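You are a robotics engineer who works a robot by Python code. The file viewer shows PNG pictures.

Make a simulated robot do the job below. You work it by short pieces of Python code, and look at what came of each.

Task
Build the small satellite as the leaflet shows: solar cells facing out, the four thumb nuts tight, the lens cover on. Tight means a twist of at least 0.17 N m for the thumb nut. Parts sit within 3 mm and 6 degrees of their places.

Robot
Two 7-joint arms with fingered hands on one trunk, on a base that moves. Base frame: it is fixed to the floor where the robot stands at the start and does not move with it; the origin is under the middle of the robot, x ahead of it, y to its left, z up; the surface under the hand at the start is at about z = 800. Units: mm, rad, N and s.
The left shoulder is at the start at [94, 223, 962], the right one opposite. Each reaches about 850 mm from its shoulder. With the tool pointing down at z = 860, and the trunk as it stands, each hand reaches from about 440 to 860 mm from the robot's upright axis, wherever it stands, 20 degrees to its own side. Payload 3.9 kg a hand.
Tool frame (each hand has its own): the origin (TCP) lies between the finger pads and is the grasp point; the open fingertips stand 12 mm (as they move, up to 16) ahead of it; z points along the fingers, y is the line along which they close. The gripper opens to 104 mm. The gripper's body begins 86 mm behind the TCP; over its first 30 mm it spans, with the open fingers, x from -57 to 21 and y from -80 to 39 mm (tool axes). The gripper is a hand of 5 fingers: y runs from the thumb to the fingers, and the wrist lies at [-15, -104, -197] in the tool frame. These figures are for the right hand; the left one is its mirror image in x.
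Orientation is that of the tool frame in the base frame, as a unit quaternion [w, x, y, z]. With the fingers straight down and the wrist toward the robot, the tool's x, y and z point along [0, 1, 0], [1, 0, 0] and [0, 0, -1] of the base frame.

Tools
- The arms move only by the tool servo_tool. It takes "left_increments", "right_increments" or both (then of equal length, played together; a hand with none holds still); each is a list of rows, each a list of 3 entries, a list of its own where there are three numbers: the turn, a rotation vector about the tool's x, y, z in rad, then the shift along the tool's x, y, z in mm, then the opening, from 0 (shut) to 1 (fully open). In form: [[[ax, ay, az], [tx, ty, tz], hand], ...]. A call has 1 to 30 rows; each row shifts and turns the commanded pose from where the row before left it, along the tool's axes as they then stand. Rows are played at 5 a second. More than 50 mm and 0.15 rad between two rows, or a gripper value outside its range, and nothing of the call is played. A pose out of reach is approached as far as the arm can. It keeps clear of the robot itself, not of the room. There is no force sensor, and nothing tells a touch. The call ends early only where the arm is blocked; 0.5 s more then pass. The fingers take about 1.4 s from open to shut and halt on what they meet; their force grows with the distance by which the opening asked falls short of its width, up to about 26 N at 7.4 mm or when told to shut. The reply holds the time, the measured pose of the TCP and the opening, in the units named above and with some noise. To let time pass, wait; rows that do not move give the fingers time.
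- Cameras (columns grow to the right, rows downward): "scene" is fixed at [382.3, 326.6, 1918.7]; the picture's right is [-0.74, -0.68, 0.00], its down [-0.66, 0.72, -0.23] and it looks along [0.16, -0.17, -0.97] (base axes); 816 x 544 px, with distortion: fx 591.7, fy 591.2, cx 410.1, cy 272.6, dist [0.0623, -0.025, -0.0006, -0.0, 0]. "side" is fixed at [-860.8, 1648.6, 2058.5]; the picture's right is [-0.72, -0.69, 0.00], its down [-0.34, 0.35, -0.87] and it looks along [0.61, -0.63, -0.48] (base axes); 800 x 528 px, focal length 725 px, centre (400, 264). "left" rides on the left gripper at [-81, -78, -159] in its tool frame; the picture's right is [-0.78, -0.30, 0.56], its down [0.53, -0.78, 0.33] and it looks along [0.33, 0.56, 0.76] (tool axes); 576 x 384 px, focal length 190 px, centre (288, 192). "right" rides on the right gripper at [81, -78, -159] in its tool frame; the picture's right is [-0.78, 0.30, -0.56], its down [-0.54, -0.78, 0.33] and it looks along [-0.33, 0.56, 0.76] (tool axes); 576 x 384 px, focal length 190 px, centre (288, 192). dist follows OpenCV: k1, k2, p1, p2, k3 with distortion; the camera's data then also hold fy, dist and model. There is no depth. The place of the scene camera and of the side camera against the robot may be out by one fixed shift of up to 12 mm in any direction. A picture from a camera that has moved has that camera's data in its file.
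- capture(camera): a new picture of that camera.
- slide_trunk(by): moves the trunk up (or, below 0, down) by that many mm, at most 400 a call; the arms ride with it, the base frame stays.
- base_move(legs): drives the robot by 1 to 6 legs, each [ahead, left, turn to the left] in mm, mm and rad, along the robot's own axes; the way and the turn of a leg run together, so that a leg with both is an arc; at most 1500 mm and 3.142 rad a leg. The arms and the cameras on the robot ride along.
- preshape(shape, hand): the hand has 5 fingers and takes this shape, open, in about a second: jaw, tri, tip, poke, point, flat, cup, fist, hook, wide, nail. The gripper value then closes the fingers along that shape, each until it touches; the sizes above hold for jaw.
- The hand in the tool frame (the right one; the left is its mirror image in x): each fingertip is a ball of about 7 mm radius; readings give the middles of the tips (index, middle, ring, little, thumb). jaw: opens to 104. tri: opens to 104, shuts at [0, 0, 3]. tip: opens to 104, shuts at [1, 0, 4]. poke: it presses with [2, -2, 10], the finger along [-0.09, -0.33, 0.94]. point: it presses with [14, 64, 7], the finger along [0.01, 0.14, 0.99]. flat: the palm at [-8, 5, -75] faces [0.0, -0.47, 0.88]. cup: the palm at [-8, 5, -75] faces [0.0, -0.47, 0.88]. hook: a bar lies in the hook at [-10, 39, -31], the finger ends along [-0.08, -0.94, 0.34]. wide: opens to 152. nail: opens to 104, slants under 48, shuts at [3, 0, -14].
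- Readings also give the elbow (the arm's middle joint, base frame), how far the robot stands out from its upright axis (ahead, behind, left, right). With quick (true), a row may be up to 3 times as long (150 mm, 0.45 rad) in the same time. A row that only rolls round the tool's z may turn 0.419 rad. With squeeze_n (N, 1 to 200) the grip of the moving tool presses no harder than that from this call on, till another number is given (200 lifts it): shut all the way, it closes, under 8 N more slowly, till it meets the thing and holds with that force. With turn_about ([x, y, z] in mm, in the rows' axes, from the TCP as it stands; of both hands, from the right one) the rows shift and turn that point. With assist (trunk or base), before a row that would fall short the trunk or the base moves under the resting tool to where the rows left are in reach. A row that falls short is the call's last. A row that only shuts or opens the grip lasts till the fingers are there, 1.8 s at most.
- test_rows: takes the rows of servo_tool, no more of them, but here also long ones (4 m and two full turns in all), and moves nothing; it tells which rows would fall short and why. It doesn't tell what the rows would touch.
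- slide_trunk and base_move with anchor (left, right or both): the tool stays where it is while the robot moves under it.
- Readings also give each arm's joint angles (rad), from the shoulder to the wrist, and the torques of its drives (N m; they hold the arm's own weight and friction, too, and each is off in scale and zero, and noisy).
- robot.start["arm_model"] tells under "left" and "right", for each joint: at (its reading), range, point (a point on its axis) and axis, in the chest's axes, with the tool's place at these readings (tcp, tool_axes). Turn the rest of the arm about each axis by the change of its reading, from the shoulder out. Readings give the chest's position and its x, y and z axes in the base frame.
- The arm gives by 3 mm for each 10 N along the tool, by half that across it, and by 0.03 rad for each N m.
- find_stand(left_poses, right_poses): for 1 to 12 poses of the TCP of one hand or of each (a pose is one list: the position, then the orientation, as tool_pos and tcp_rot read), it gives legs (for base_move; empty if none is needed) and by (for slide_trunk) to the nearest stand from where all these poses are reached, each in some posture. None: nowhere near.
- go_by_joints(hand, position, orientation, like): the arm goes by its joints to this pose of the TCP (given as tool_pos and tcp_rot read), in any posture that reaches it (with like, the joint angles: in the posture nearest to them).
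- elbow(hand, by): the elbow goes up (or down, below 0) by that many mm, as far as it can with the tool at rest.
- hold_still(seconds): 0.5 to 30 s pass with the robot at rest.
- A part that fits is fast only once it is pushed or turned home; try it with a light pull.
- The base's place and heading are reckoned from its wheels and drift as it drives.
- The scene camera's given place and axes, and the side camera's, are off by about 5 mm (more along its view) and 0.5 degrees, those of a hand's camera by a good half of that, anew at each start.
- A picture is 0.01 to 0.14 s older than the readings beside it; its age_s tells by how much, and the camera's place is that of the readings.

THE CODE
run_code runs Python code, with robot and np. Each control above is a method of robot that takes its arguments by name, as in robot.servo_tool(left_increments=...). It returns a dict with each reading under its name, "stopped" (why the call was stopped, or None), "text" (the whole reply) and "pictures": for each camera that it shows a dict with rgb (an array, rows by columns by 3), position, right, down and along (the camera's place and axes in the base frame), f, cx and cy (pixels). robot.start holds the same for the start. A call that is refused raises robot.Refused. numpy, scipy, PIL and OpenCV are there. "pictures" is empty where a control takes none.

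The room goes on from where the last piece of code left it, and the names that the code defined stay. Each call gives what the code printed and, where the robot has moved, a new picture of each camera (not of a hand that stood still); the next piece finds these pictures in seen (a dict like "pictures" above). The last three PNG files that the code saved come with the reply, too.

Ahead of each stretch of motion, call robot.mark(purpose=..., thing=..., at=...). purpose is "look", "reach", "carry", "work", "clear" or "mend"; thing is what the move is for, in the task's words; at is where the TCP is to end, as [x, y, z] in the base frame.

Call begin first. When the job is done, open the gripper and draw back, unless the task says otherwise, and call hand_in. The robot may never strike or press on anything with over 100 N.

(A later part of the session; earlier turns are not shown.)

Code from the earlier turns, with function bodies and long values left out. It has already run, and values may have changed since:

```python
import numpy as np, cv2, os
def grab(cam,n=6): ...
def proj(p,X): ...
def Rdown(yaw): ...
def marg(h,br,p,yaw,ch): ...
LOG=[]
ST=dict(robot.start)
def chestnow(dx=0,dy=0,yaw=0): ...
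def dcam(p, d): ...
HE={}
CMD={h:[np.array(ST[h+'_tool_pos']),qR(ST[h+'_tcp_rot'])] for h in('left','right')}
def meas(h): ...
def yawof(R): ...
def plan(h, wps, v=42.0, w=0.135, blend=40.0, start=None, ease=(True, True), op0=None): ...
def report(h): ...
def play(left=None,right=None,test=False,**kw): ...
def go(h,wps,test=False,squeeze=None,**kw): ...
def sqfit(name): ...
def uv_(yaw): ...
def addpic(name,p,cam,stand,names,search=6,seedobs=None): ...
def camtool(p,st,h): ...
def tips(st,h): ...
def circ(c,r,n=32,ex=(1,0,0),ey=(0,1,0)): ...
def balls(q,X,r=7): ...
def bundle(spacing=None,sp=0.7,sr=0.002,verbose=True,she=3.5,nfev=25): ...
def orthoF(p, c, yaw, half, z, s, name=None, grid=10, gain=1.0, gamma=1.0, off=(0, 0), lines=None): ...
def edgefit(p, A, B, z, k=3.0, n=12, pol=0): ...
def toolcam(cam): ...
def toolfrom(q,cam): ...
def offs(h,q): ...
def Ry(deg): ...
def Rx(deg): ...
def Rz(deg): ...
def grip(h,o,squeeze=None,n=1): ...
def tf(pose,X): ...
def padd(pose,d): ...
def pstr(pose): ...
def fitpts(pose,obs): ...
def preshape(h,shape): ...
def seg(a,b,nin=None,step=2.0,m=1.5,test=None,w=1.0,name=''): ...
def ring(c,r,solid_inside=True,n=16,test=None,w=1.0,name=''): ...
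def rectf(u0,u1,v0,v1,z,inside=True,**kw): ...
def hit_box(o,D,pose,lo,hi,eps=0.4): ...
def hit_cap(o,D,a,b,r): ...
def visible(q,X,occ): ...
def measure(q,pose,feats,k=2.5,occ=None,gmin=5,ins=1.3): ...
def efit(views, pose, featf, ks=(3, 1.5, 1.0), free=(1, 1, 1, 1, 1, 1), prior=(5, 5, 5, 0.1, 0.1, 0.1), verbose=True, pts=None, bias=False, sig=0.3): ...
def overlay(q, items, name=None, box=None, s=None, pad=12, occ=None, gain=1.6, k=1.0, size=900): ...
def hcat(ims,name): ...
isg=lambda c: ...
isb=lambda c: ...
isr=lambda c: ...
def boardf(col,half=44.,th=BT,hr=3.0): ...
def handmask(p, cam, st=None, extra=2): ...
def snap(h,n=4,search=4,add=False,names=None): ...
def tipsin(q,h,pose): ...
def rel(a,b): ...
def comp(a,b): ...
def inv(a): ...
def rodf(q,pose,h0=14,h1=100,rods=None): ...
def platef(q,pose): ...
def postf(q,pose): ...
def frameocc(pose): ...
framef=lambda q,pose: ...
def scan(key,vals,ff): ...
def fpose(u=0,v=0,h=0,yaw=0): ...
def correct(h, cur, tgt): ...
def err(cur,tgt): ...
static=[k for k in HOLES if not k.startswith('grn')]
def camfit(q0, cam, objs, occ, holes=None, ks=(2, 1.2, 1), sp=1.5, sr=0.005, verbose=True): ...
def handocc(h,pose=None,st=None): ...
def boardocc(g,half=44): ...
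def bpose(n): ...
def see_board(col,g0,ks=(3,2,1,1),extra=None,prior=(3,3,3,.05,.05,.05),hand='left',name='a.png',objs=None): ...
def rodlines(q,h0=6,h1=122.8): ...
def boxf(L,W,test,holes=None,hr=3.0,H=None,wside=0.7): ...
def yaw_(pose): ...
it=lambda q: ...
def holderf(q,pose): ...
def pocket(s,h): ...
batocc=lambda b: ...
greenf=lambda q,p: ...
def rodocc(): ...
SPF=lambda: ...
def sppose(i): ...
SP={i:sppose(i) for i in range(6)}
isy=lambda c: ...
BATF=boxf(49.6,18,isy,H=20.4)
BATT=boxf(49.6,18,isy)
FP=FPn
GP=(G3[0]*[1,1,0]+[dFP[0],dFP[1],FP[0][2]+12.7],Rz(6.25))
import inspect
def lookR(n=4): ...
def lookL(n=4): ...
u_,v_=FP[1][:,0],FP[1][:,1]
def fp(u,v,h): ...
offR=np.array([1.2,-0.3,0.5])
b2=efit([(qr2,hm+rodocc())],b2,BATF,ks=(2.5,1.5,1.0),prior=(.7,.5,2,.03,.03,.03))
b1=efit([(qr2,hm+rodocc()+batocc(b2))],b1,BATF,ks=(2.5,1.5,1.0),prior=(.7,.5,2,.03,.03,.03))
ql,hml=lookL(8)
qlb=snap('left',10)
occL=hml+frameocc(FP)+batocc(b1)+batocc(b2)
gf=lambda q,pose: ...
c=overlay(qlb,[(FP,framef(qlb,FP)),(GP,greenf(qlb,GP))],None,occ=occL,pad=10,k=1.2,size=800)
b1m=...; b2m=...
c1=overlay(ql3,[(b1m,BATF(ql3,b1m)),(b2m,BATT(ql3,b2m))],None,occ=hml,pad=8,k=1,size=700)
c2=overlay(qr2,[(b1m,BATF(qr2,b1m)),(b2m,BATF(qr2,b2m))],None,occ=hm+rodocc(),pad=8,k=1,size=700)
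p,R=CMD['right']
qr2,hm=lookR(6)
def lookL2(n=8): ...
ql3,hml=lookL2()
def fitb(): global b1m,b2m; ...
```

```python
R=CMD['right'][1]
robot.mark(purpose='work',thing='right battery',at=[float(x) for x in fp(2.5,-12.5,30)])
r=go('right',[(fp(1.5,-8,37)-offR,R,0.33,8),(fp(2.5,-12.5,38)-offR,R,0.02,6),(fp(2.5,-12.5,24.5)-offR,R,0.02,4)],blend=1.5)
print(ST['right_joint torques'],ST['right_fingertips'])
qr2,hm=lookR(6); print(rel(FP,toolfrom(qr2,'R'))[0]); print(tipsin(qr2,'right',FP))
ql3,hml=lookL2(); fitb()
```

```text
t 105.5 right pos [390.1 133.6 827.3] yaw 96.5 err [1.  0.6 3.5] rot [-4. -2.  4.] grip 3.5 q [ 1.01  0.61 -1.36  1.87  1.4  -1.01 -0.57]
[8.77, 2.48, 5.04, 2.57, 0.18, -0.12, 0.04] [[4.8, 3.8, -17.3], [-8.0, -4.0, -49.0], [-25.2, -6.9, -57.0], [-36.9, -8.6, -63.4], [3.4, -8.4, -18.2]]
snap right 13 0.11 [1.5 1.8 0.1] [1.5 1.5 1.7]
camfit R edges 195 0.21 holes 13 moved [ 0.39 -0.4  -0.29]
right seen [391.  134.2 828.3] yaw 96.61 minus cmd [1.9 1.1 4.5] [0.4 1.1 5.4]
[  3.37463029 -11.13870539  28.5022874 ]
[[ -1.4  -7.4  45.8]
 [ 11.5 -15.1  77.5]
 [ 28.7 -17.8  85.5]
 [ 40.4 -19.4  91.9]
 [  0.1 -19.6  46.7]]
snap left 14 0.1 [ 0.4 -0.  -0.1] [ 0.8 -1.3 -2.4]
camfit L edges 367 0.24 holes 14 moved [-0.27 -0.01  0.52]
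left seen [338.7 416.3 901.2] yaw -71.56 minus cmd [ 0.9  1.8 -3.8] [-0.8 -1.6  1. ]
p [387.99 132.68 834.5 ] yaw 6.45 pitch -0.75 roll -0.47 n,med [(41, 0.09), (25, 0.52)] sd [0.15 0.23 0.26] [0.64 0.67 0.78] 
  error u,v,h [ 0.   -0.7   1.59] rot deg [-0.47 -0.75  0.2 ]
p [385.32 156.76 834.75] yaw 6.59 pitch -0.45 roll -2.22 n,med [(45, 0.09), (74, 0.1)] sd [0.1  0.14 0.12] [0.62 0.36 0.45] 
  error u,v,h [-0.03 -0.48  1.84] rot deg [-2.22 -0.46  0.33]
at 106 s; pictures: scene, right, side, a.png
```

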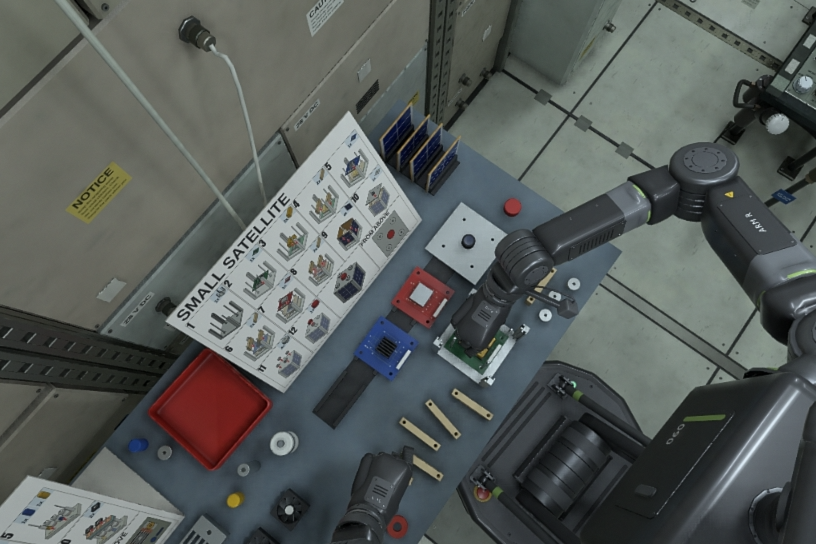

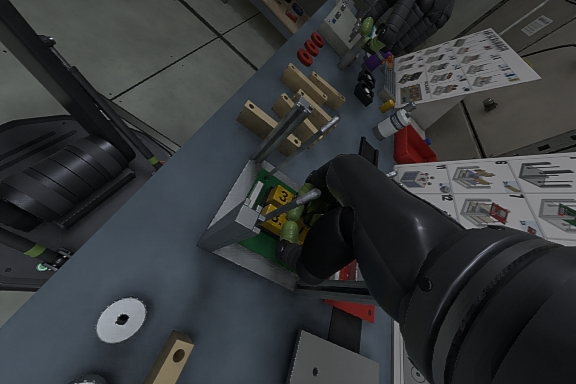

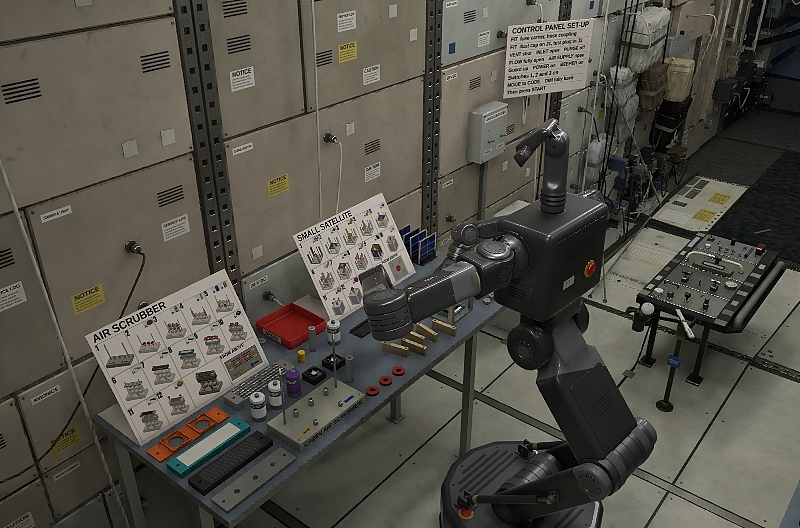

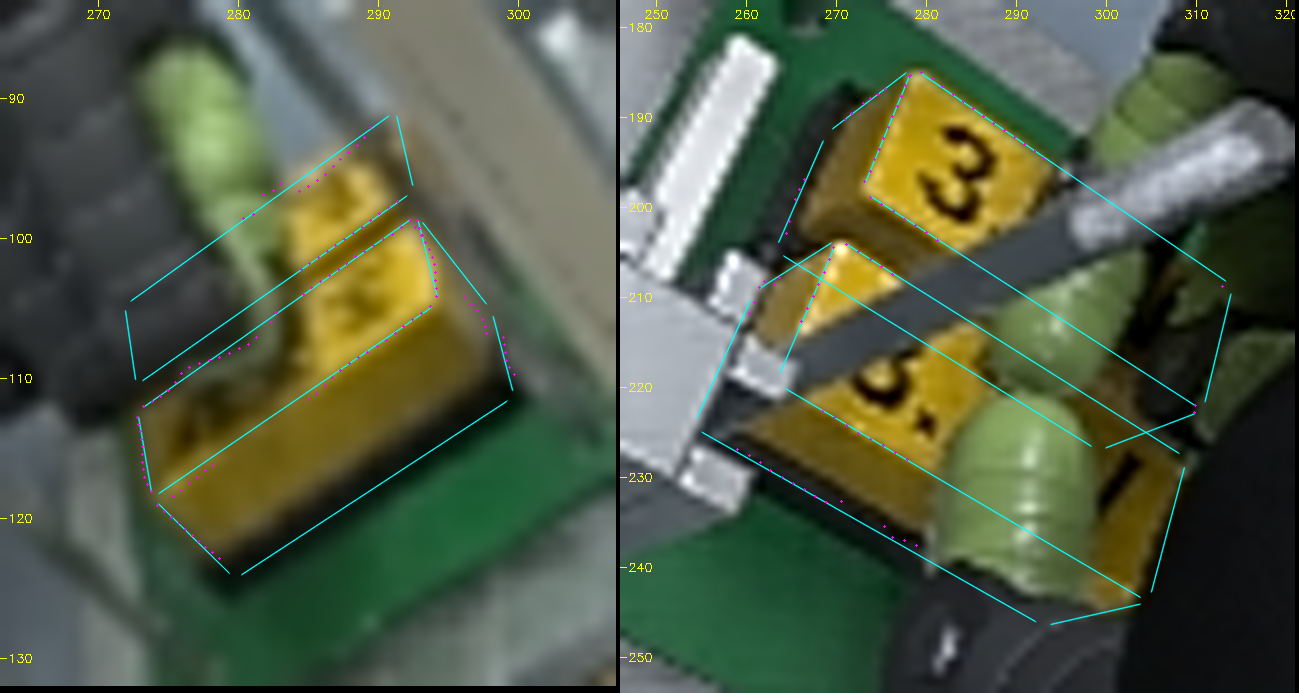

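```python
print({k:pstr(v) for k,v in (SP.items() if isinstance(SP,dict) else enumerate(SP))})
def spgrasp(h,sp,yaw,shift=13,dz=-2.5,dy=0):
    # TCP pose for a spacer: hand yaw across the spacer; shift toward the index side
    R=Rdown(yaw); sg=1 if h=='right' else -1
    return (sp[0]+R[:,0]*sg*shift+R[:,1]*dy+[0,0,dz],R)
g0=spgrasp('right',SP[0],yaw_(SP[0])-90)
print(g0[0])
p,R=CMD['right']
hov=g0[0]+[0,0,62]
wps=[((p[0],p[1],900),None,0.1,30),((p[0],p[1],945),None,0.2),((375,60,950),Rdown(55),0.5),((hov[0],hov[1],925),Rdown(12),0.8),(hov,g0[1],0.9)]
tr=plan('right',wps,blend=[10,15,30,20])
for t in tr: print(rel(FP,(t[0],t[1]))[0].round(0),round(yawof(t[1])),end=' ')
go('right',wps,blend=[10,15,30,20],test=True)
```

```text
{0: 'p [366.83 -16.78 826.2 ] yaw 94.79 pitch 0.00 roll 0.00', 1: 'p [318.9  236.23 826.28] yaw 8.34 pitch 0.00 roll 0.00', 2: 'p [340.4  290.44 826.27] yaw -5.76 pitch 0.00 roll 0.00', 3: 'p [353.66 337.29 826.27] yaw 6.89 pitch 0.00 roll 0.00', 4: 'p [316.4  372.95 826.21] yaw 10.18 pitch 0.00 roll 0.00', 5: 'p [349.21 418.38 826.24] yaw 18.38 pitch 0.00 roll 0.00'}
[365.74220124  -3.82886764 823.70083165]
[  1. -12.  34.] 96 [  1. -12.  61.] 96 [  1. -12.  91.] 96 [  1. -12. 129.] 96 [ -2. -21. 145.] 91 [ -5. -34. 147.] 83 [ -9. -47. 148.] 76 [-13. -61. 148.] 68 [-17. -74. 148.] 60 [-21. -86. 146.] 53 [-24. -98. 144.] 45 [ -27. -109.  140.] 37 [ -30. -120.  135.] 30 [ -32. -131.  131.] 22 [ -35. -139.  125.] 14 [ -36. -146.  100.] 7 [ -36. -146.   86.] 5 17 rows; right hand would fall short: row 14, 15 (row 14: joint 4 at its end (1 is at the shoulder); short by 11.0 mm and 0.122 rad; the last pose is in reach with the trunk moved by 50.0 mm; with assist the robot looks for a place from which the rows are in reach)
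right fingertips at the last pose, as now bent (base frame): [[370.0, 2.0, 903.0], [363.0, -12.0, 936.0], [361.0, -29.0, 943.0], [361.0, -40.0, 950.0], [358.0, -1.0, 904.0]]
at 106 s; pictures: scene, side
```

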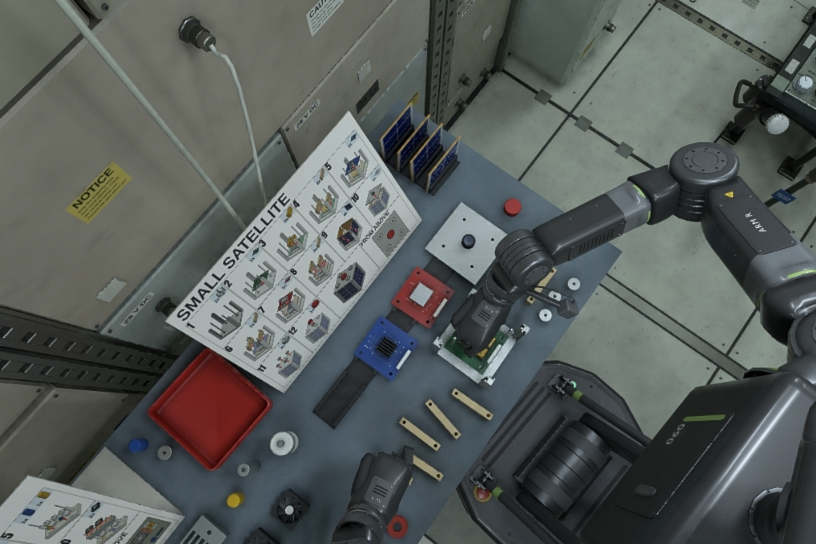

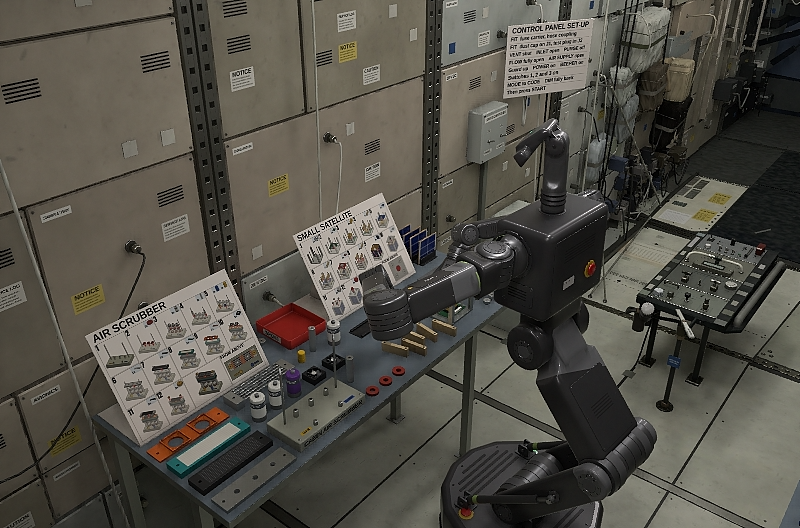

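```python
print([(j['range']) for j in robot.start['arm_model']['right']['joints']] if 'joints' in robot.start['arm_model']['right'] else robot.start['arm_model']['right'])
seenc=set()
for l in LOG:
    if 'chest position' in l:
        k=tuple(np.round(np.array(l['chest position'])/5).astype(int))
        if k not in seenc: seenc.add(k); print(l['t'],l['chest position'],l['chest axes'][0],l['trunk travel left (down, up)'],l['robot x, y, heading'])
```

```text
{'at': [2.32932, 0.34086, -1.10165, 1.88286, -1.62351, 2.00835, -1.65213], 'range': [[-1.15192, 2.96706], [-0.40143, 2.56563], [-2.56563, 2.56563], [0.03491, 2.51327], [-2.86234, 2.86234], [-2.00713, 2.00713], [-3.00197, 3.00197]], 'point': [[39.2, -154.9, -3.8], [39.2, -224.4, -3.9], [106.3, -257.3, 59.9], [261.0, -317.3, 219.5], [244.3, -231.2, 265.0], [182.4, -45.7, 328.6], [227.1, -45.6, 296.5]], 'axis': [[0.0004, -1.0, -0.0013], [0.6894, 0.0012, -0.7244], [0.6829, -0.3349, 0.6492], [-0.7242, -0.4272, 0.5414], [-0.301, 0.9021, 0.3091], [-0.5814, 0.0834, -0.8094], [0.8122, 0.0012, -0.5833]], 'slides': [False, False, False, False, False, False, False], 'tcp': [340.8, -30.4, 171.4], 'tool_axes': [[0.0003, 1.0, 0.0024], [0.9547, -0.001, 0.2976], [0.2976, 0.0022, -0.9547]]}
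3.6 [-20.6, 1.8, 1187.1] [0.9994, -0.0001, -0.0335] [-300.0, 91.0] [-0.3, 0.7, 0.002]
7.5 [19.8, 147.5, 1188.0] [0.9995, 0.0025, -0.0329] [-298.0, 93.0] [40.2, 148.7, 0.001]
10.8 [20.7, 148.0, 1186.6] [0.9994, 0.0025, -0.0349] [-298.0, 93.0] [40.2, 148.7, 0.001]
12.7 [20.6, 147.4, 1186.5] [0.9994, 0.0025, -0.0344] [-298.0, 93.0] [40.2, 148.7, 0.001]
35.2 [19.3, 147.4, 1187.5] [0.9995, 0.0026, -0.0329] [-298.0, 93.0] [40.2, 148.6, 0.001]
at 106 s; pictures: none, as the robot has not moved
```

```python
def chs(dx,dy,dz):
    c=chestnow(dx,dy); return (c[0]+[0,0,dz],c[1])
PO=[('R sp0 pick','right',(366,-4,824),5),('R sp0 hov','right',(366,-4,885),5),('R rpair hi','right',(377,110,965),96),('R rpair lo','right',(377,110,845),96),
('L sp5','left',(337,414,824),-72),('L sp1','left',(306,234,824),-82),('L sp1 hi','left',(306,234,960),-82),('L lpair hi','left',(370,177,965),-84),('L rpair hi','left',(377,110,965),-84),('L rpair lo','left',(377,110,865),-84),
('L blue','left',(502,266,812),-82),('R red','right',(517,148,806),98),('R top','right',(524,9,815),95),('R top hi','right',(386,145,960),96),
('R rack near','right',(660,-60,885),0),('R rack far','right',(775,-60,885),0),('R rack far hi','right',(775,-60,930),0),('L rack near','left',(660,-60,885),0),('L rack near hi','left',(660,-60,930),0),
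('R near hi','right',(331,139,1000),6),('R near lo','right',(331,139,895),6),('R far hi','right',(441,151,1000),186),('R far lo','right',(441,151,895),186),('R right hi','right',(392,90,1000),96),('R left hi','right',(381,200,1000),-84),('R left lo','right',(381,200,895),-84),('L left hi','left',(381,200,1000),-84),
('L nut4','left',(665,663,812),20),('R nut3','right',(323,-63,812),90),('R nut nr','right',(356,107,925),90),('R nut nr0','right',(356,107,925),20),('R nut nr180','right',(356,107,925),170),('R cover','right',(505,-105,812),60)]
opts=[(0,0,0),(0,0,45),(0,0,88),(-40,0,0),(-40,0,45),(-40,0,88)]
print(' '*16,opts)
for n,h,p,y in PO:
    print(n.ljust(16),[marg(h,'B',p,y,chs(*o)) for o in opts])
```

```text
[(0, 0, 0), (0, 0, 45), (0, 0, 88), (-40, 0, 0), (-40, 0, 45), (-40, 0, 88)]
R sp0 pick       [0.11, 0.22, 0.33, 0.22, 0.32, 0.43]
R sp0 hov        [0.0, 0.08, 0.17, 0.12, 0.19, 0.28]
R rpair hi       [0.44, 0.46, 0.5, 0.59, 0.61, 0.65]
R rpair lo       [0.54, 0.62, 0.71, 0.69, 0.77, 0.86]
L sp5            [0.39, 0.48, 0.58, 0.51, 0.59, 0.69]
L sp1            [0.23, 0.33, 0.44, 0.36, 0.45, 0.55]
L sp1 hi         [0.07, 0.1, 0.15, 0.21, 0.23, 0.28]
L lpair hi       [0.34, 0.37, 0.41, 0.49, 0.51, 0.55]
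L rpair hi       [0.46, 0.48, 0.52, 0.6, 0.62, 0.66]
L rpair lo       [0.54, 0.6, 0.68, 0.68, 0.74, 0.82]
L blue           [0.97, 1.06, 1.02, 0.97, 0.97, 0.91]
R red            [0.75, 0.71, 0.65, 0.64, 0.59, 0.52]
R top            [0.82, 0.86, 0.89, 0.75, 0.79, 0.81]
R top hi         [0.51, 0.53, 0.57, 0.66, 0.69, 0.73]
R rack near      [0.97, 1.04, 1.0, 0.96, 0.93, 0.89]
R rack far       [0.45, 0.22, -19, -99, -293, -777]
R rack far hi    [0.54, 0.45, 0.24, -48, -99, -174]
L rack near      [-57, -498, -229, -271, -129, -905]
L rack near hi   [-141, -57, -104, -250, -271, -674]
R near hi        [0.07, 0.07, 0.11, 0.17, 0.17, 0.2]
R near lo        [0.12, 0.19, 0.27, 0.22, 0.28, 0.36]
R far hi         [0.12, 0.16, 0.2, 0.03, 0.08, 0.11]
R far lo         [0.21, 0.24, 0.26, 0.13, 0.16, 0.18]
R right hi       [0.48, 0.48, 0.51, 0.64, 0.64, 0.66]
R left hi        [0.01, 0.0, -6, 0.1, 0.04, -7]
R left lo        [-44, -37, -25, -6, 0.0, 0.01]
L left hi        [0.36, 0.37, 0.39, 0.51, 0.52, 0.54]
L nut4           [0.74, 0.57, 0.22, 0.09, -37, -212]
R nut3           [0.39, 0.49, 0.59, 0.52, 0.61, 0.72]
R nut nr         [0.34, 0.38, 0.44, 0.48, 0.52, 0.58]
R nut nr0        [0.06, 0.11, 0.18, 0.18, 0.22, 0.29]
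R nut nr180      [0.41, 0.44, 0.46, 0.35, 0.38, 0.41]
R cover          [0.89, 0.97, 1.08, 1.06, 1.15, 1.14]
at 106 s; pictures: none, as the robot has not moved
```

```python
p,R=CMD['right']
hov=g0[0]+[0,0,34]
wps=[((p[0],p[1],900),None,0.1,30),((p[0],p[1],945),None,0.2),((380,50,948),Rdown(80),0.4),((372,-4,900),Rdown(55),0.7),(hov+[0,0,4],Rdown(15),0.9),(hov,g0[1],0.9)]
tr=plan('right',wps,blend=[10,15,30,20,4])
for t in tr: print(rel(FP,(t[0],t[1]))[0].round(0),round(yawof(t[1])),marg('right','B',t[0],yawof(t[1]),chestnow()),end=' | ')
go('right',wps,blend=[10,15,30,20,4],test=True)
```

```text
[  1. -12.  34.] 96 0.63 | [  1. -12.  61.] 96 0.59 | [  1. -12.  91.] 96 0.55 | [  1. -12. 129.] 96 0.52 | [ -4. -38. 146.] 91 0.44 | [-13. -76. 147.] 83 0.35 | [ -19. -102.  138.] 76 0.28 | [ -23. -119.  125.] 68 0.23 | [ -27. -135.  111.] 60 0.19 | [ -30. -144.   97.] 53 0.15 | [ -31. -145.   90.] 45 0.12 | [ -33. -146.   83.] 37 0.09 | [ -34. -146.   76.] 30 0.06 | [ -35. -146.   69.] 22 0.05 | [ -36. -146.   62.] 14 0.04 | [ -36. -146.   59.] 7 0.04 | [ -36. -146.   58.] 5 0.04 | 17 rows; every row is in reach
right fingertips at the last pose, as now bent (base frame): [[370.0, 2.0, 875.0], [363.0, -12.0, 908.0], [361.0, -29.0, 915.0], [361.0, -40.0, 922.0], [358.0, -1.0, 876.0]]
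at 106 s; pictures: scene, side
```

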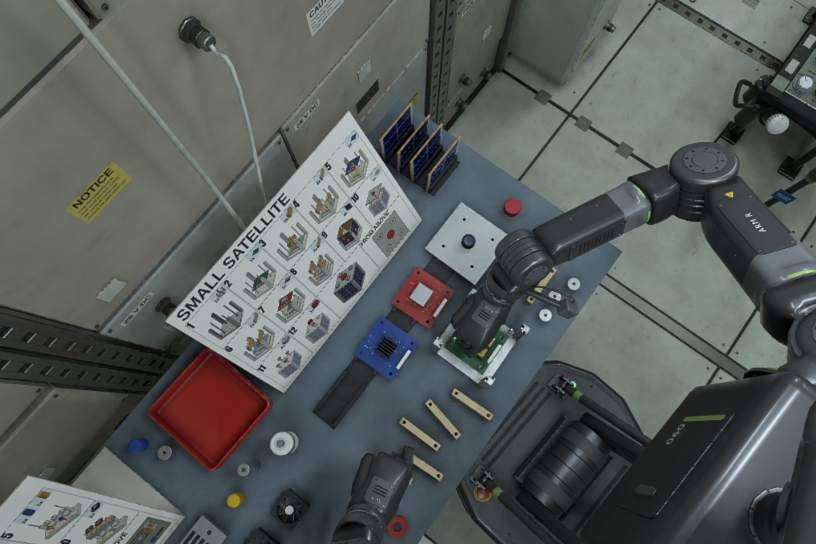

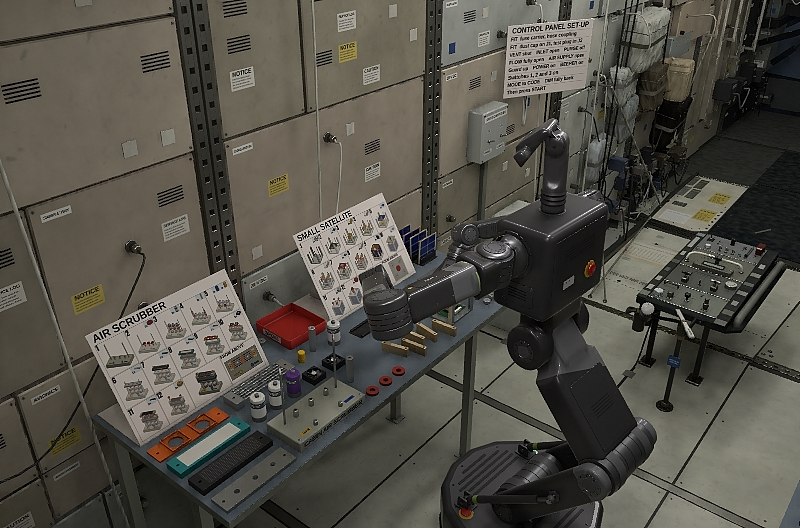

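```python
robot.mark(purpose='reach',thing='spacer',at=[float(x) for x in g0[0]])
r=go('right',wps,blend=[10,15,30,20,4],squeeze=200)
preshape('right','jaw'); preshape('left','jaw')
qr=snap('right',6); offs('right',qr); ql=snap('left',6); offs('left',ql)
qs=dcam(grab('scene',6),HE['S'])
for q,i in((qr,0),(ql,5)):
    u=proj(q,tf(SP[i],(20,0,0)))[0]; print(q['rgb'][int(u[1]),int(u[0])])
SPF0=boxf(80,12,lambda a:True,holes=(-34,34),H=26.4)
c1=overlay(qr,[(SP[0],SPF0(qr,SP[0]))],None,k=0,pad=30,size=600); c2=overlay(ql,[(SP[i],SPF0(ql,SP[i])) for i in(5,4,3)],None,k=0,pad=20,size=600)
hcat([c1,c2],'a.png')
```

```text
t 110.1 right pos [365.4  -5.1 859. ] yaw 4.8 err [-0.3 -1.3  1.3] rot [ 4. -1. -0.] grip 95.4 q [ 0.71  0.92 -1.22  2.47  0.32 -1.54  1.3 ]
jaw 96.7 [[6.7, 56.4, 4.1], [-11.3, 53.3, 5.2], [-28.0, 52.3, 1.0], [-42.9, 46.1, -14.0], [0.4, -59.3, 2.1]]
jaw 94.4 [[-4.9, 58.0, 3.0], [11.5, 54.4, 3.5], [27.7, 49.8, 2.0], [43.3, 47.4, -14.4], [-0.9, -57.7, 2.0]]
snap right 11 0.08 [ 0.4 -0.3 -1.1] [-0.4 -0.7  0.8]
right seen [365.2  -3.7 859.2] yaw 4.70 minus cmd [-0.5  0.2  1.5] [ 4.9 -3.  -1.5]
snap left 17 0.13 [ 1.2 -0.8 -0.1] [-1.2 -0.1  0.3]
left seen [338.6 415.8 903.5] yaw -71.51 minus cmd [ 0.8  1.3 -1.5] [-0.8 -1.1  1.9]
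[93 85 67]
[110 102  77]
at 115 s; pictures: scene, right, left, side, a.png
```

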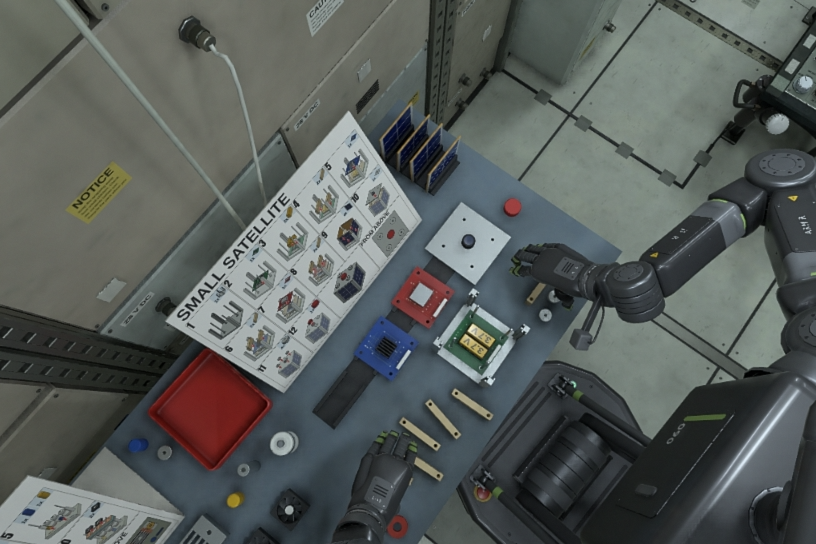

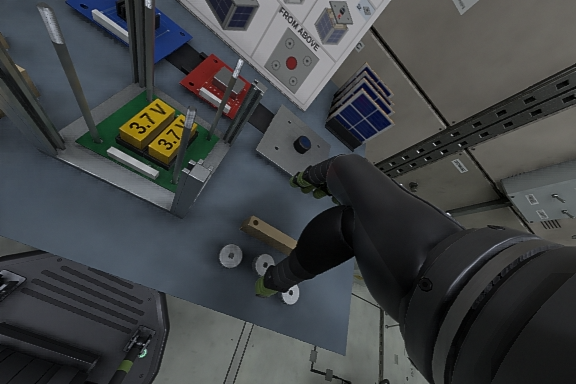

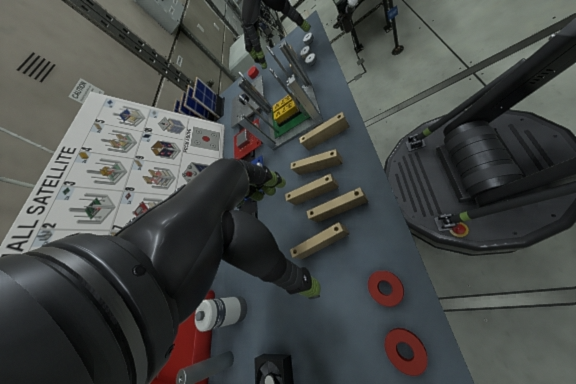

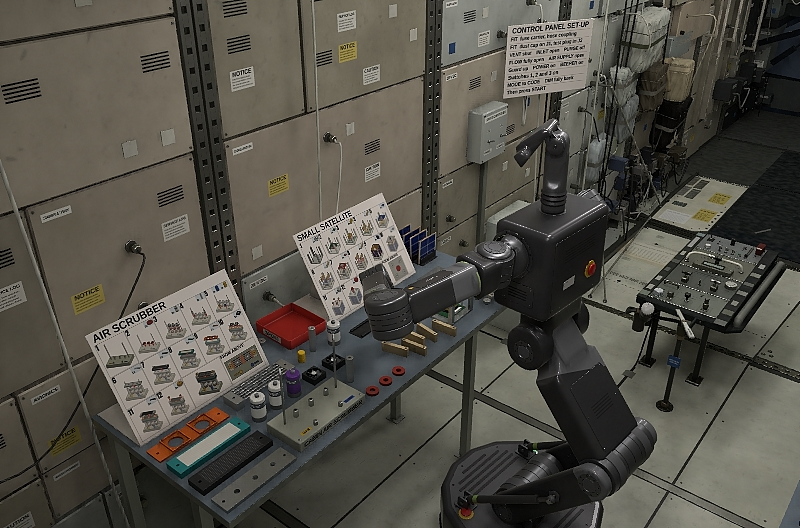

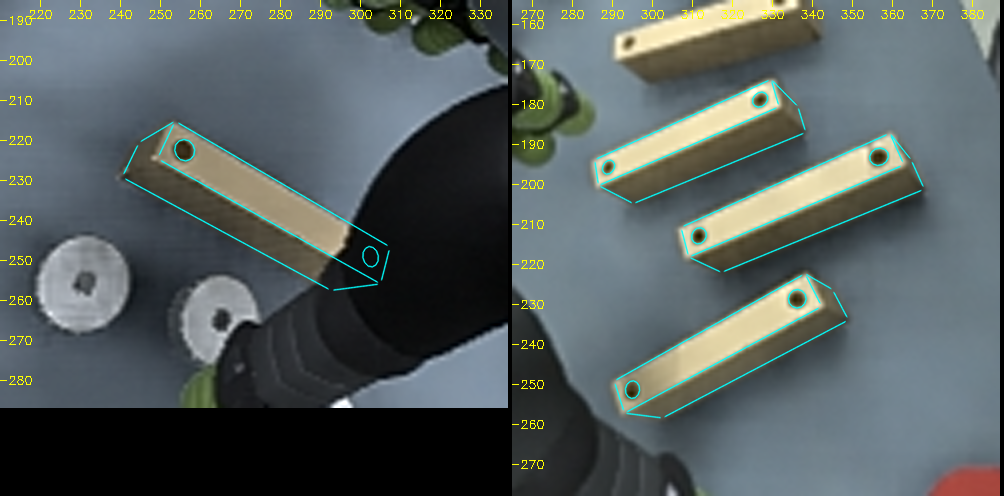

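```python
ist=lambda c:c[0]>c[2]*1.15 and c[1]>c[2]*1.05 and c[0]<c[1]*1.45
SPF=boxf(80,12,ist,holes=(-34,34),H=26.4)
hm=[('mask',handmask(qr,'R'))]; hml=[('mask',handmask(ql,'L'))]
qr2=camfit(qr,'R',[(FP,framef),(GP,greenf)],hm+frameocc(FP)+batocc(b1m)+batocc(b2m)); qr2['st']=qr['st']; offs('right',qr2)
ql3=ql
b2m=efit([(qr2,hm+rodocc()),(qs,rodocc())],b2m,BATF,ks=(2.5,1.5,1.0),prior=(1,1,3,.02,.02,.02)); err(b2m,pocket(-1,0))
b1m=efit([(qr2,hm+rodocc()+batocc(b2m)),(ql3,hml+rodocc()+frameocc(FP)),(qs,rodocc())],b1m,BATF,ks=(2.5,1.5,1.0),prior=(1,1,3,.02,.02,.02)); err(b1m,pocket(1,0))
s0=efit([(qr2,hm)],SP[0],SPF,ks=(2,1,1),free=(1,1,0,0,0,1))
s5=efit([(ql,hml)],SP[5],SPF,ks=(2,1,1),free=(1,1,0,0,0,1))
efit([(ql,hml)],SP[5],SPF,ks=(2,1,1)); efit([(qr2,hm)],SP[0],SPF,ks=(2,1,1))
print(rel(s5,SP[4])[0], [rel(s5,(tf(SP[4],(a,6,0)).reshape(3),np.eye(3)))[0].round(1) for a in(-40,40)])
c1=overlay(qr2,[(s0,SPF(qr2,s0))],None,k=1,occ=hm,pad=10,size=600); c2=overlay(ql,[(s5,SPF(ql,s5))],None,k=1,occ=hml,pad=10,size=600)
hcat([c1,c2],'a.png')
overlay(qr2,[(b1m,BATF(qr2,b1m)),(b2m,BATF(qr2,b2m))],'b.png',occ=hm+rodocc(),pad=30,k=1,size=900);
```

```text
camfit R edges 520 0.24 holes 10 moved [ 0.46 -1.12 -0.61]
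right seen [365.7  -4.2 858.4] yaw 4.74 minus cmd [-0.  -0.3  0.7] [ 8.4 -3.1 -0.8]
p [388.41 133.41 833.97] yaw 6.04 pitch -0.49 roll 0.14 n,med [(82, 0.12), (65, 0.12)] sd [0.12 0.08 0.21] [0.67 0.38 0.19] 
  error u,v,h [ 0.5  -0.03  1.06] rot deg [ 0.13 -0.49 -0.21]
p [385.66 157.26 834.42] yaw 5.80 pitch -0.11 roll -2.42 n,med [(104, 0.1), (93, 0.08), (108, 0.12)] sd [0.07 0.04 0.07] [0.39 0.23 0.15] 
  error u,v,h [ 0.36 -0.01  1.5 ] rot deg [-2.42 -0.1  -0.46]
p [366.46 -16.56 826.2 ] yaw 94.67 pitch 0.00 roll 0.00 n,med [(132, 0.11)] sd [0.06 0.13 0.  ] [0.   0.   0.16] 
p [349.34 418.68 826.24] yaw 18.47 pitch 0.00 roll 0.00 n,med [(194, 0.1)] sd [0.12 0.06 0.  ] [0.   0.   0.11] 
p [348.13 419.26 828.99] yaw 18.06 pitch 1.03 roll 0.33 n,med [(192, 0.06)] sd [0.41 0.24 0.98] [0.39 0.66 0.27] 
p [367.39 -16.69 824.14] yaw 95.76 pitch -2.48 roll 0.55 n,med [(134, 0.05)] sd [0.64 0.35 1.4 ] [0.71 0.49 0.36] 
[-45.72674722 -32.93816262  -0.03228205] [array([-84.4, -21.2,  -0. ]), array([ -5.3, -32.8,  -0. ])]
at 115 s; pictures: a.png, b.png
```

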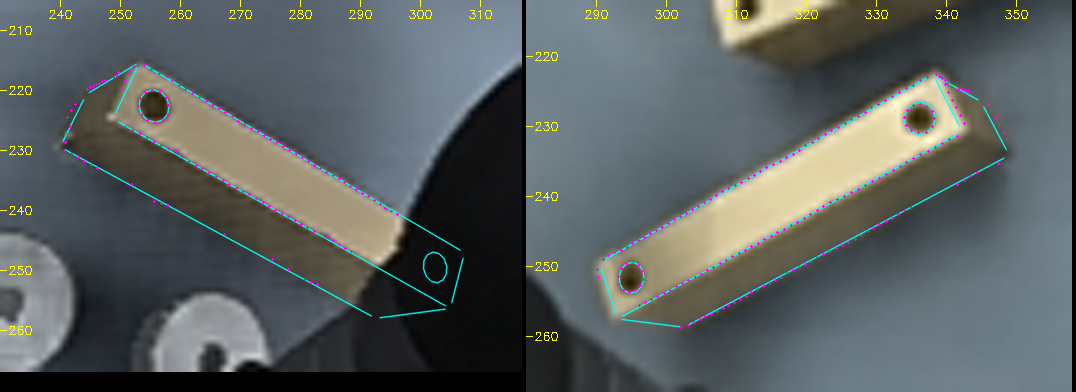

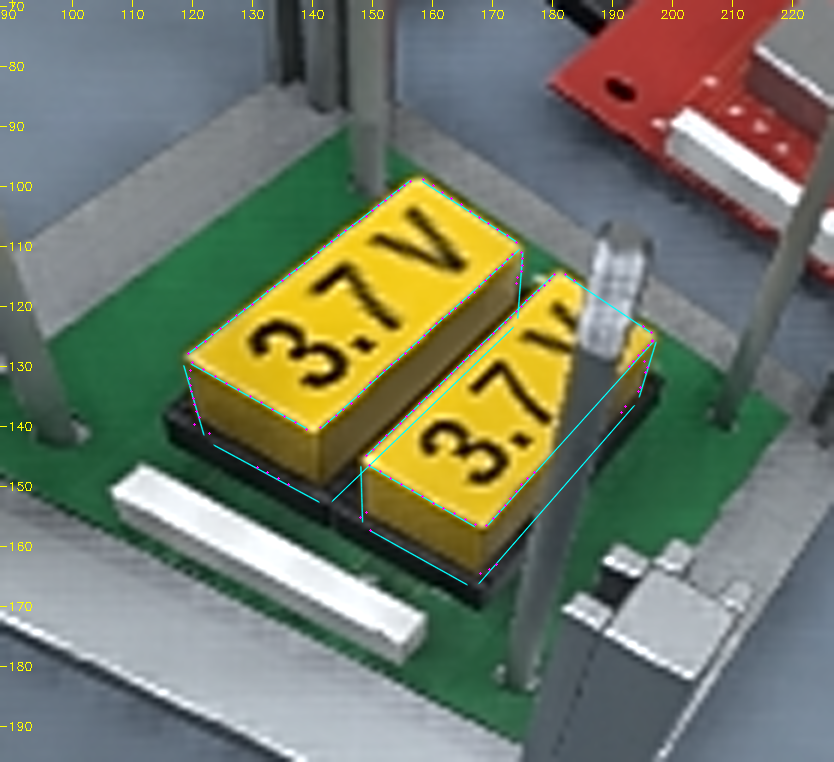

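```python
SP[0]=s0; SP[5]=s5
oR=np.array([-0.2,0,1.0]); oL=np.array([0.7,1.2,-1.5])
g0=spgrasp('right',s0,yaw_(s0)-90); g5=spgrasp('left',s5,yaw_(s5)-90)
print(g0[0],g5[0])
tl=plan('left',[(g5[0]-oL+[0,0,26],g5[1],0.21),(g5[0]-oL,g5[1],0.21,10)],blend=0)
trr=plan('right',[(g0[0]-oR+[0,0,18],g0[1],0.21),(g0[0]-oR,g0[1],0.21,7)],blend=0)
print([(round(t[0][2]),round(t[2],2)) for t in tl]); print([(round(t[0][2]),round(t[2],2)) for t in trr])
robot.mark(purpose='reach',thing='spacers',at=[float(x) for x in g5[0]])
play(left=tl,right=trr)
qr=snap('right',6); offs('right',qr); ql=snap('left',6); offs('left',ql)
hm=[('mask',handmask(qr,'R'))]; hml=[('mask',handmask(ql,'L'))]
s0=efit([(qr,hm)],SP[0],SPF,ks=(2,1,1),free=(1,1,0,0,0,1)); s5=efit([(ql,hml)],SP[5],SPF,ks=(2,1,1),free=(1,1,0,0,0,1))
print(tipsin(qr,'right',s0)); print(tipsin(ql,'left',s5))
c1=overlay(qr,[(s0,SPF(qr,s0))],None,k=1,occ=hm,pad=25,size=600); c2=overlay(ql,[(s5,SPF(ql,s5))],None,k=1,occ=hml,pad=25,size=600)
hcat([c1,c2],'a.png')
```

```text
[365.40534489  -3.5988305  823.70083165] [337.00610704 414.56027527 823.7448824 ]
[(902, 0.95), (893, 0.83), (884, 0.69), (875, 0.56), (866, 0.42), (857, 0.29), (847, 0.21), (837, 0.21), (828, 0.21), (825, 0.21)]
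[(857, 0.95), (854, 0.83), (851, 0.7), (848, 0.56), (845, 0.42), (842, 0.29), (838, 0.21), (831, 0.21), (825, 0.21), (823, 0.21)]
t 117.3 left pos [336.  413.6 824.7] yaw -71.7 err [-0.3  0.2 -0.5] rot [-2. -2. -3.] grip 22.4 q [ 1.5   1.43 -2.06  2.14  1.73 -0.55 -0.82]
t 117.3 right pos [366.1  -2.4 823. ] yaw 4.8 err [0.5 1.2 0.3] rot [ 4. -1.  2.] grip 22.3 q [ 0.64  0.91 -1.26  2.4   0.22 -1.45  1.3 ]
snap right 10 0.11 [ 0.3  0.3 -0. ] [ 0.9  1.4 -0.1]
right seen [365.8  -2.9 823.3] yaw 4.70 minus cmd [0.2 0.7 0.6] [ 4.9 -2.9  0.6]
snap left 11 0.16 [ 0.6  0.9 -0.8] [ 2.3  3.3 -0.9]
left seen [336.4 414.  824.4] yaw -71.58 minus cmd [ 0.1  0.6 -0.9] [-2.   0.4 -1. ]
p [366.41 -15.84 826.2 ] yaw 94.83 pitch 0.00 roll 0.00 n,med [(66, 0.2)] sd [0.22 0.15 0.  ] [0.   0.   0.41] 
p [348.87 418.74 826.24] yaw 18.61 pitch 0.00 roll 0.00 n,med [(67, 0.16)] sd [0.15 0.21 0.  ] [0.   0.   0.43] 
[[ 19.8 -17.9  -6.5]
 [  2.  -18.3  -7.1]
 [-14.1 -19.2  -3. ]
 [-29.4 -21.9   9.4]
 [ 13.   18.4  -5.8]]
[[-19.7 -17.5  -5.5]
 [ -2.6 -19.   -6.4]
 [ 14.4 -18.8  -2.4]
 [ 29.9 -22.1   9.2]
 [-12.8  18.4  -5.2]]
at 117 s; pictures: scene, right, left, side, a.png
```

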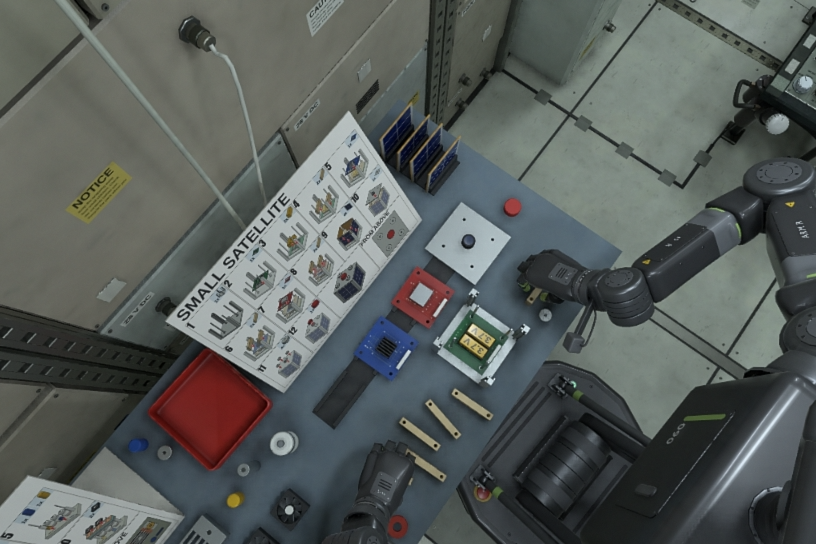

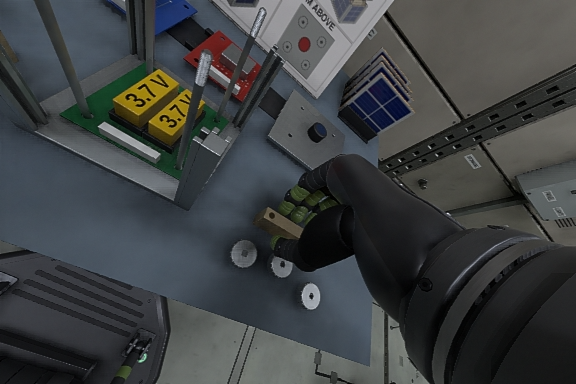

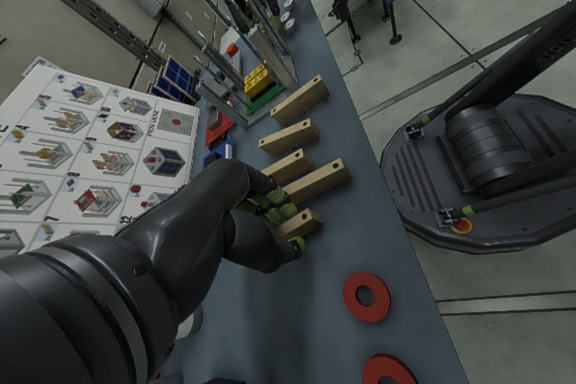

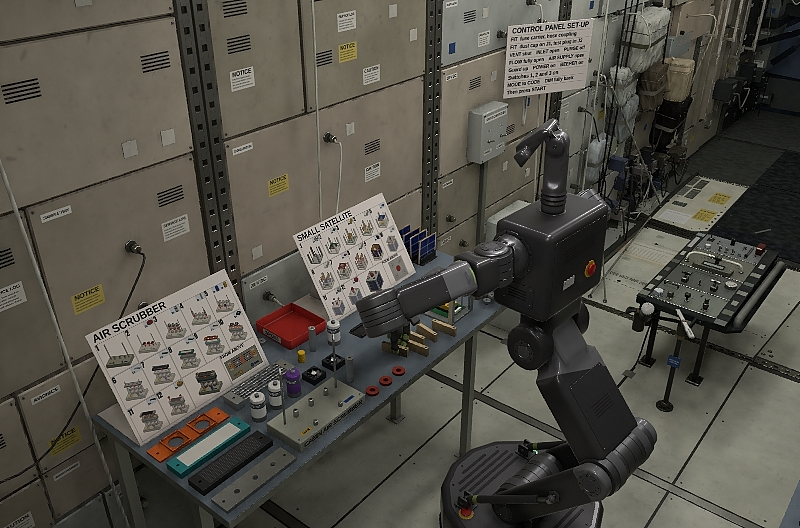

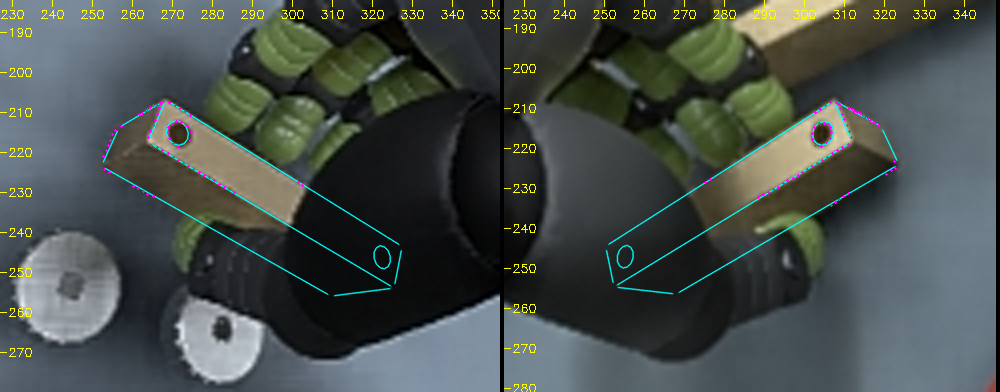

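```python
for n in('sp0a','sp0b','sp5a','sp5b'): static.remove(n)
r=play(left=[(*CMD['left'],0.05)],right=[(*CMD['right'],0.05)],squeeze_n=12)
qr=snap('right',6); offs('right',qr); ql=snap('left',6); offs('left',ql)
hm=[('mask',handmask(qr,'R'))]; hml=[('mask',handmask(ql,'L'))]
s0=efit([(qr,hm)],s0,SPF,ks=(3,2,1,1),free=(1,1,0,0,0,1)); s5=efit([(ql,hml)],s5,SPF,ks=(3,2,1,1),free=(1,1,0,0,0,1))
s0=efit([(qr,hm)],s0,SPF,ks=(1.5,1),prior=(2,2,.4,.05,.05,.05)); s5=efit([(ql,hml)],s5,SPF,ks=(1.5,1),prior=(2,2,.4,.05,.05,.05))
print(tipsin(qr,'right',s0)); print(tipsin(ql,'left',s5))
c1=overlay(qr,[(s0,SPF(qr,s0))],None,k=1,occ=hm,pad=25,size=600); c2=overlay(ql,[(s5,SPF(ql,s5))],None,k=1,occ=hml,pad=25,size=600)
hcat([c1,c2],'a.png')
```

```text
t 118.6 left pos [336.  413.5 824.9] yaw -71.7 err [-0.3  0.1 -0.3] rot [-2. -2. -3.] grip 8.3 q [ 1.5   1.43 -2.06  2.14  1.73 -0.55 -0.82]
t 118.6 right pos [366.   -2.2 823. ] yaw 4.8 err [0.4 1.4 0.3] rot [ 4. -1.  2.] grip 11.2 q [ 0.64  0.91 -1.26  2.4   0.22 -1.45  1.3 ]
snap right 9 0.11 [ 0.3  0.1 -0.3] [ 0.1  1.2 -0.1]
right seen [365.7  -2.7 823.5] yaw 4.69 minus cmd [0.1 0.9 0.8] [ 5.2 -2.2  0.4]
snap left 8 0.13 [ 1.4 -0.3 -0.6] [-1.4  0.3 -2.5]
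left seen [336.2 413.5 824.6] yaw -71.37 minus cmd [-0.1  0.2 -0.7] [-0.2 -2.1  2.8]
p [367.3  -15.89 826.2 ] yaw 89.88 pitch 0.00 roll 0.00 n,med [(38, 0.16)] sd [1.2  0.15 0.  ] [0.   0.   1.92] 
p [348.3  418.25 826.24] yaw 25.49 pitch 0.00 roll 0.00 n,med [(50, 0.14)] sd [0.43 0.72 0.  ] [0.   0.   1.39] 
p [367.63 -15.7  826.22] yaw 90.33 pitch -0.33 roll 3.04 n,med [(44, 0.09)] sd [0.87 0.16 0.4 ] [0.62 0.87 1.32] 
p [348.05 418.66 826.31] yaw 25.38 pitch 1.47 roll 1.74 n,med [(50, 0.11)] sd [0.43 0.68 0.4 ] [0.97 0.95 1.27] 
[[ 19.5  -8.4  -6.5]
 [  2.5 -10.   -4.4]
 [-14.8 -11.   -2. ]
 [-29.3 -10.2   9.7]
 [ 13.   12.8  -6.1]]
[[-19.1 -11.3  -5.8]
 [ -3.3 -11.7  -5.5]
 [ 13.  -10.5  -2.6]
 [ 28.9 -12.2  11.4]
 [-12.4  11.1  -5.4]]
at 119 s; pictures: scene, right, left, side, a.png
```

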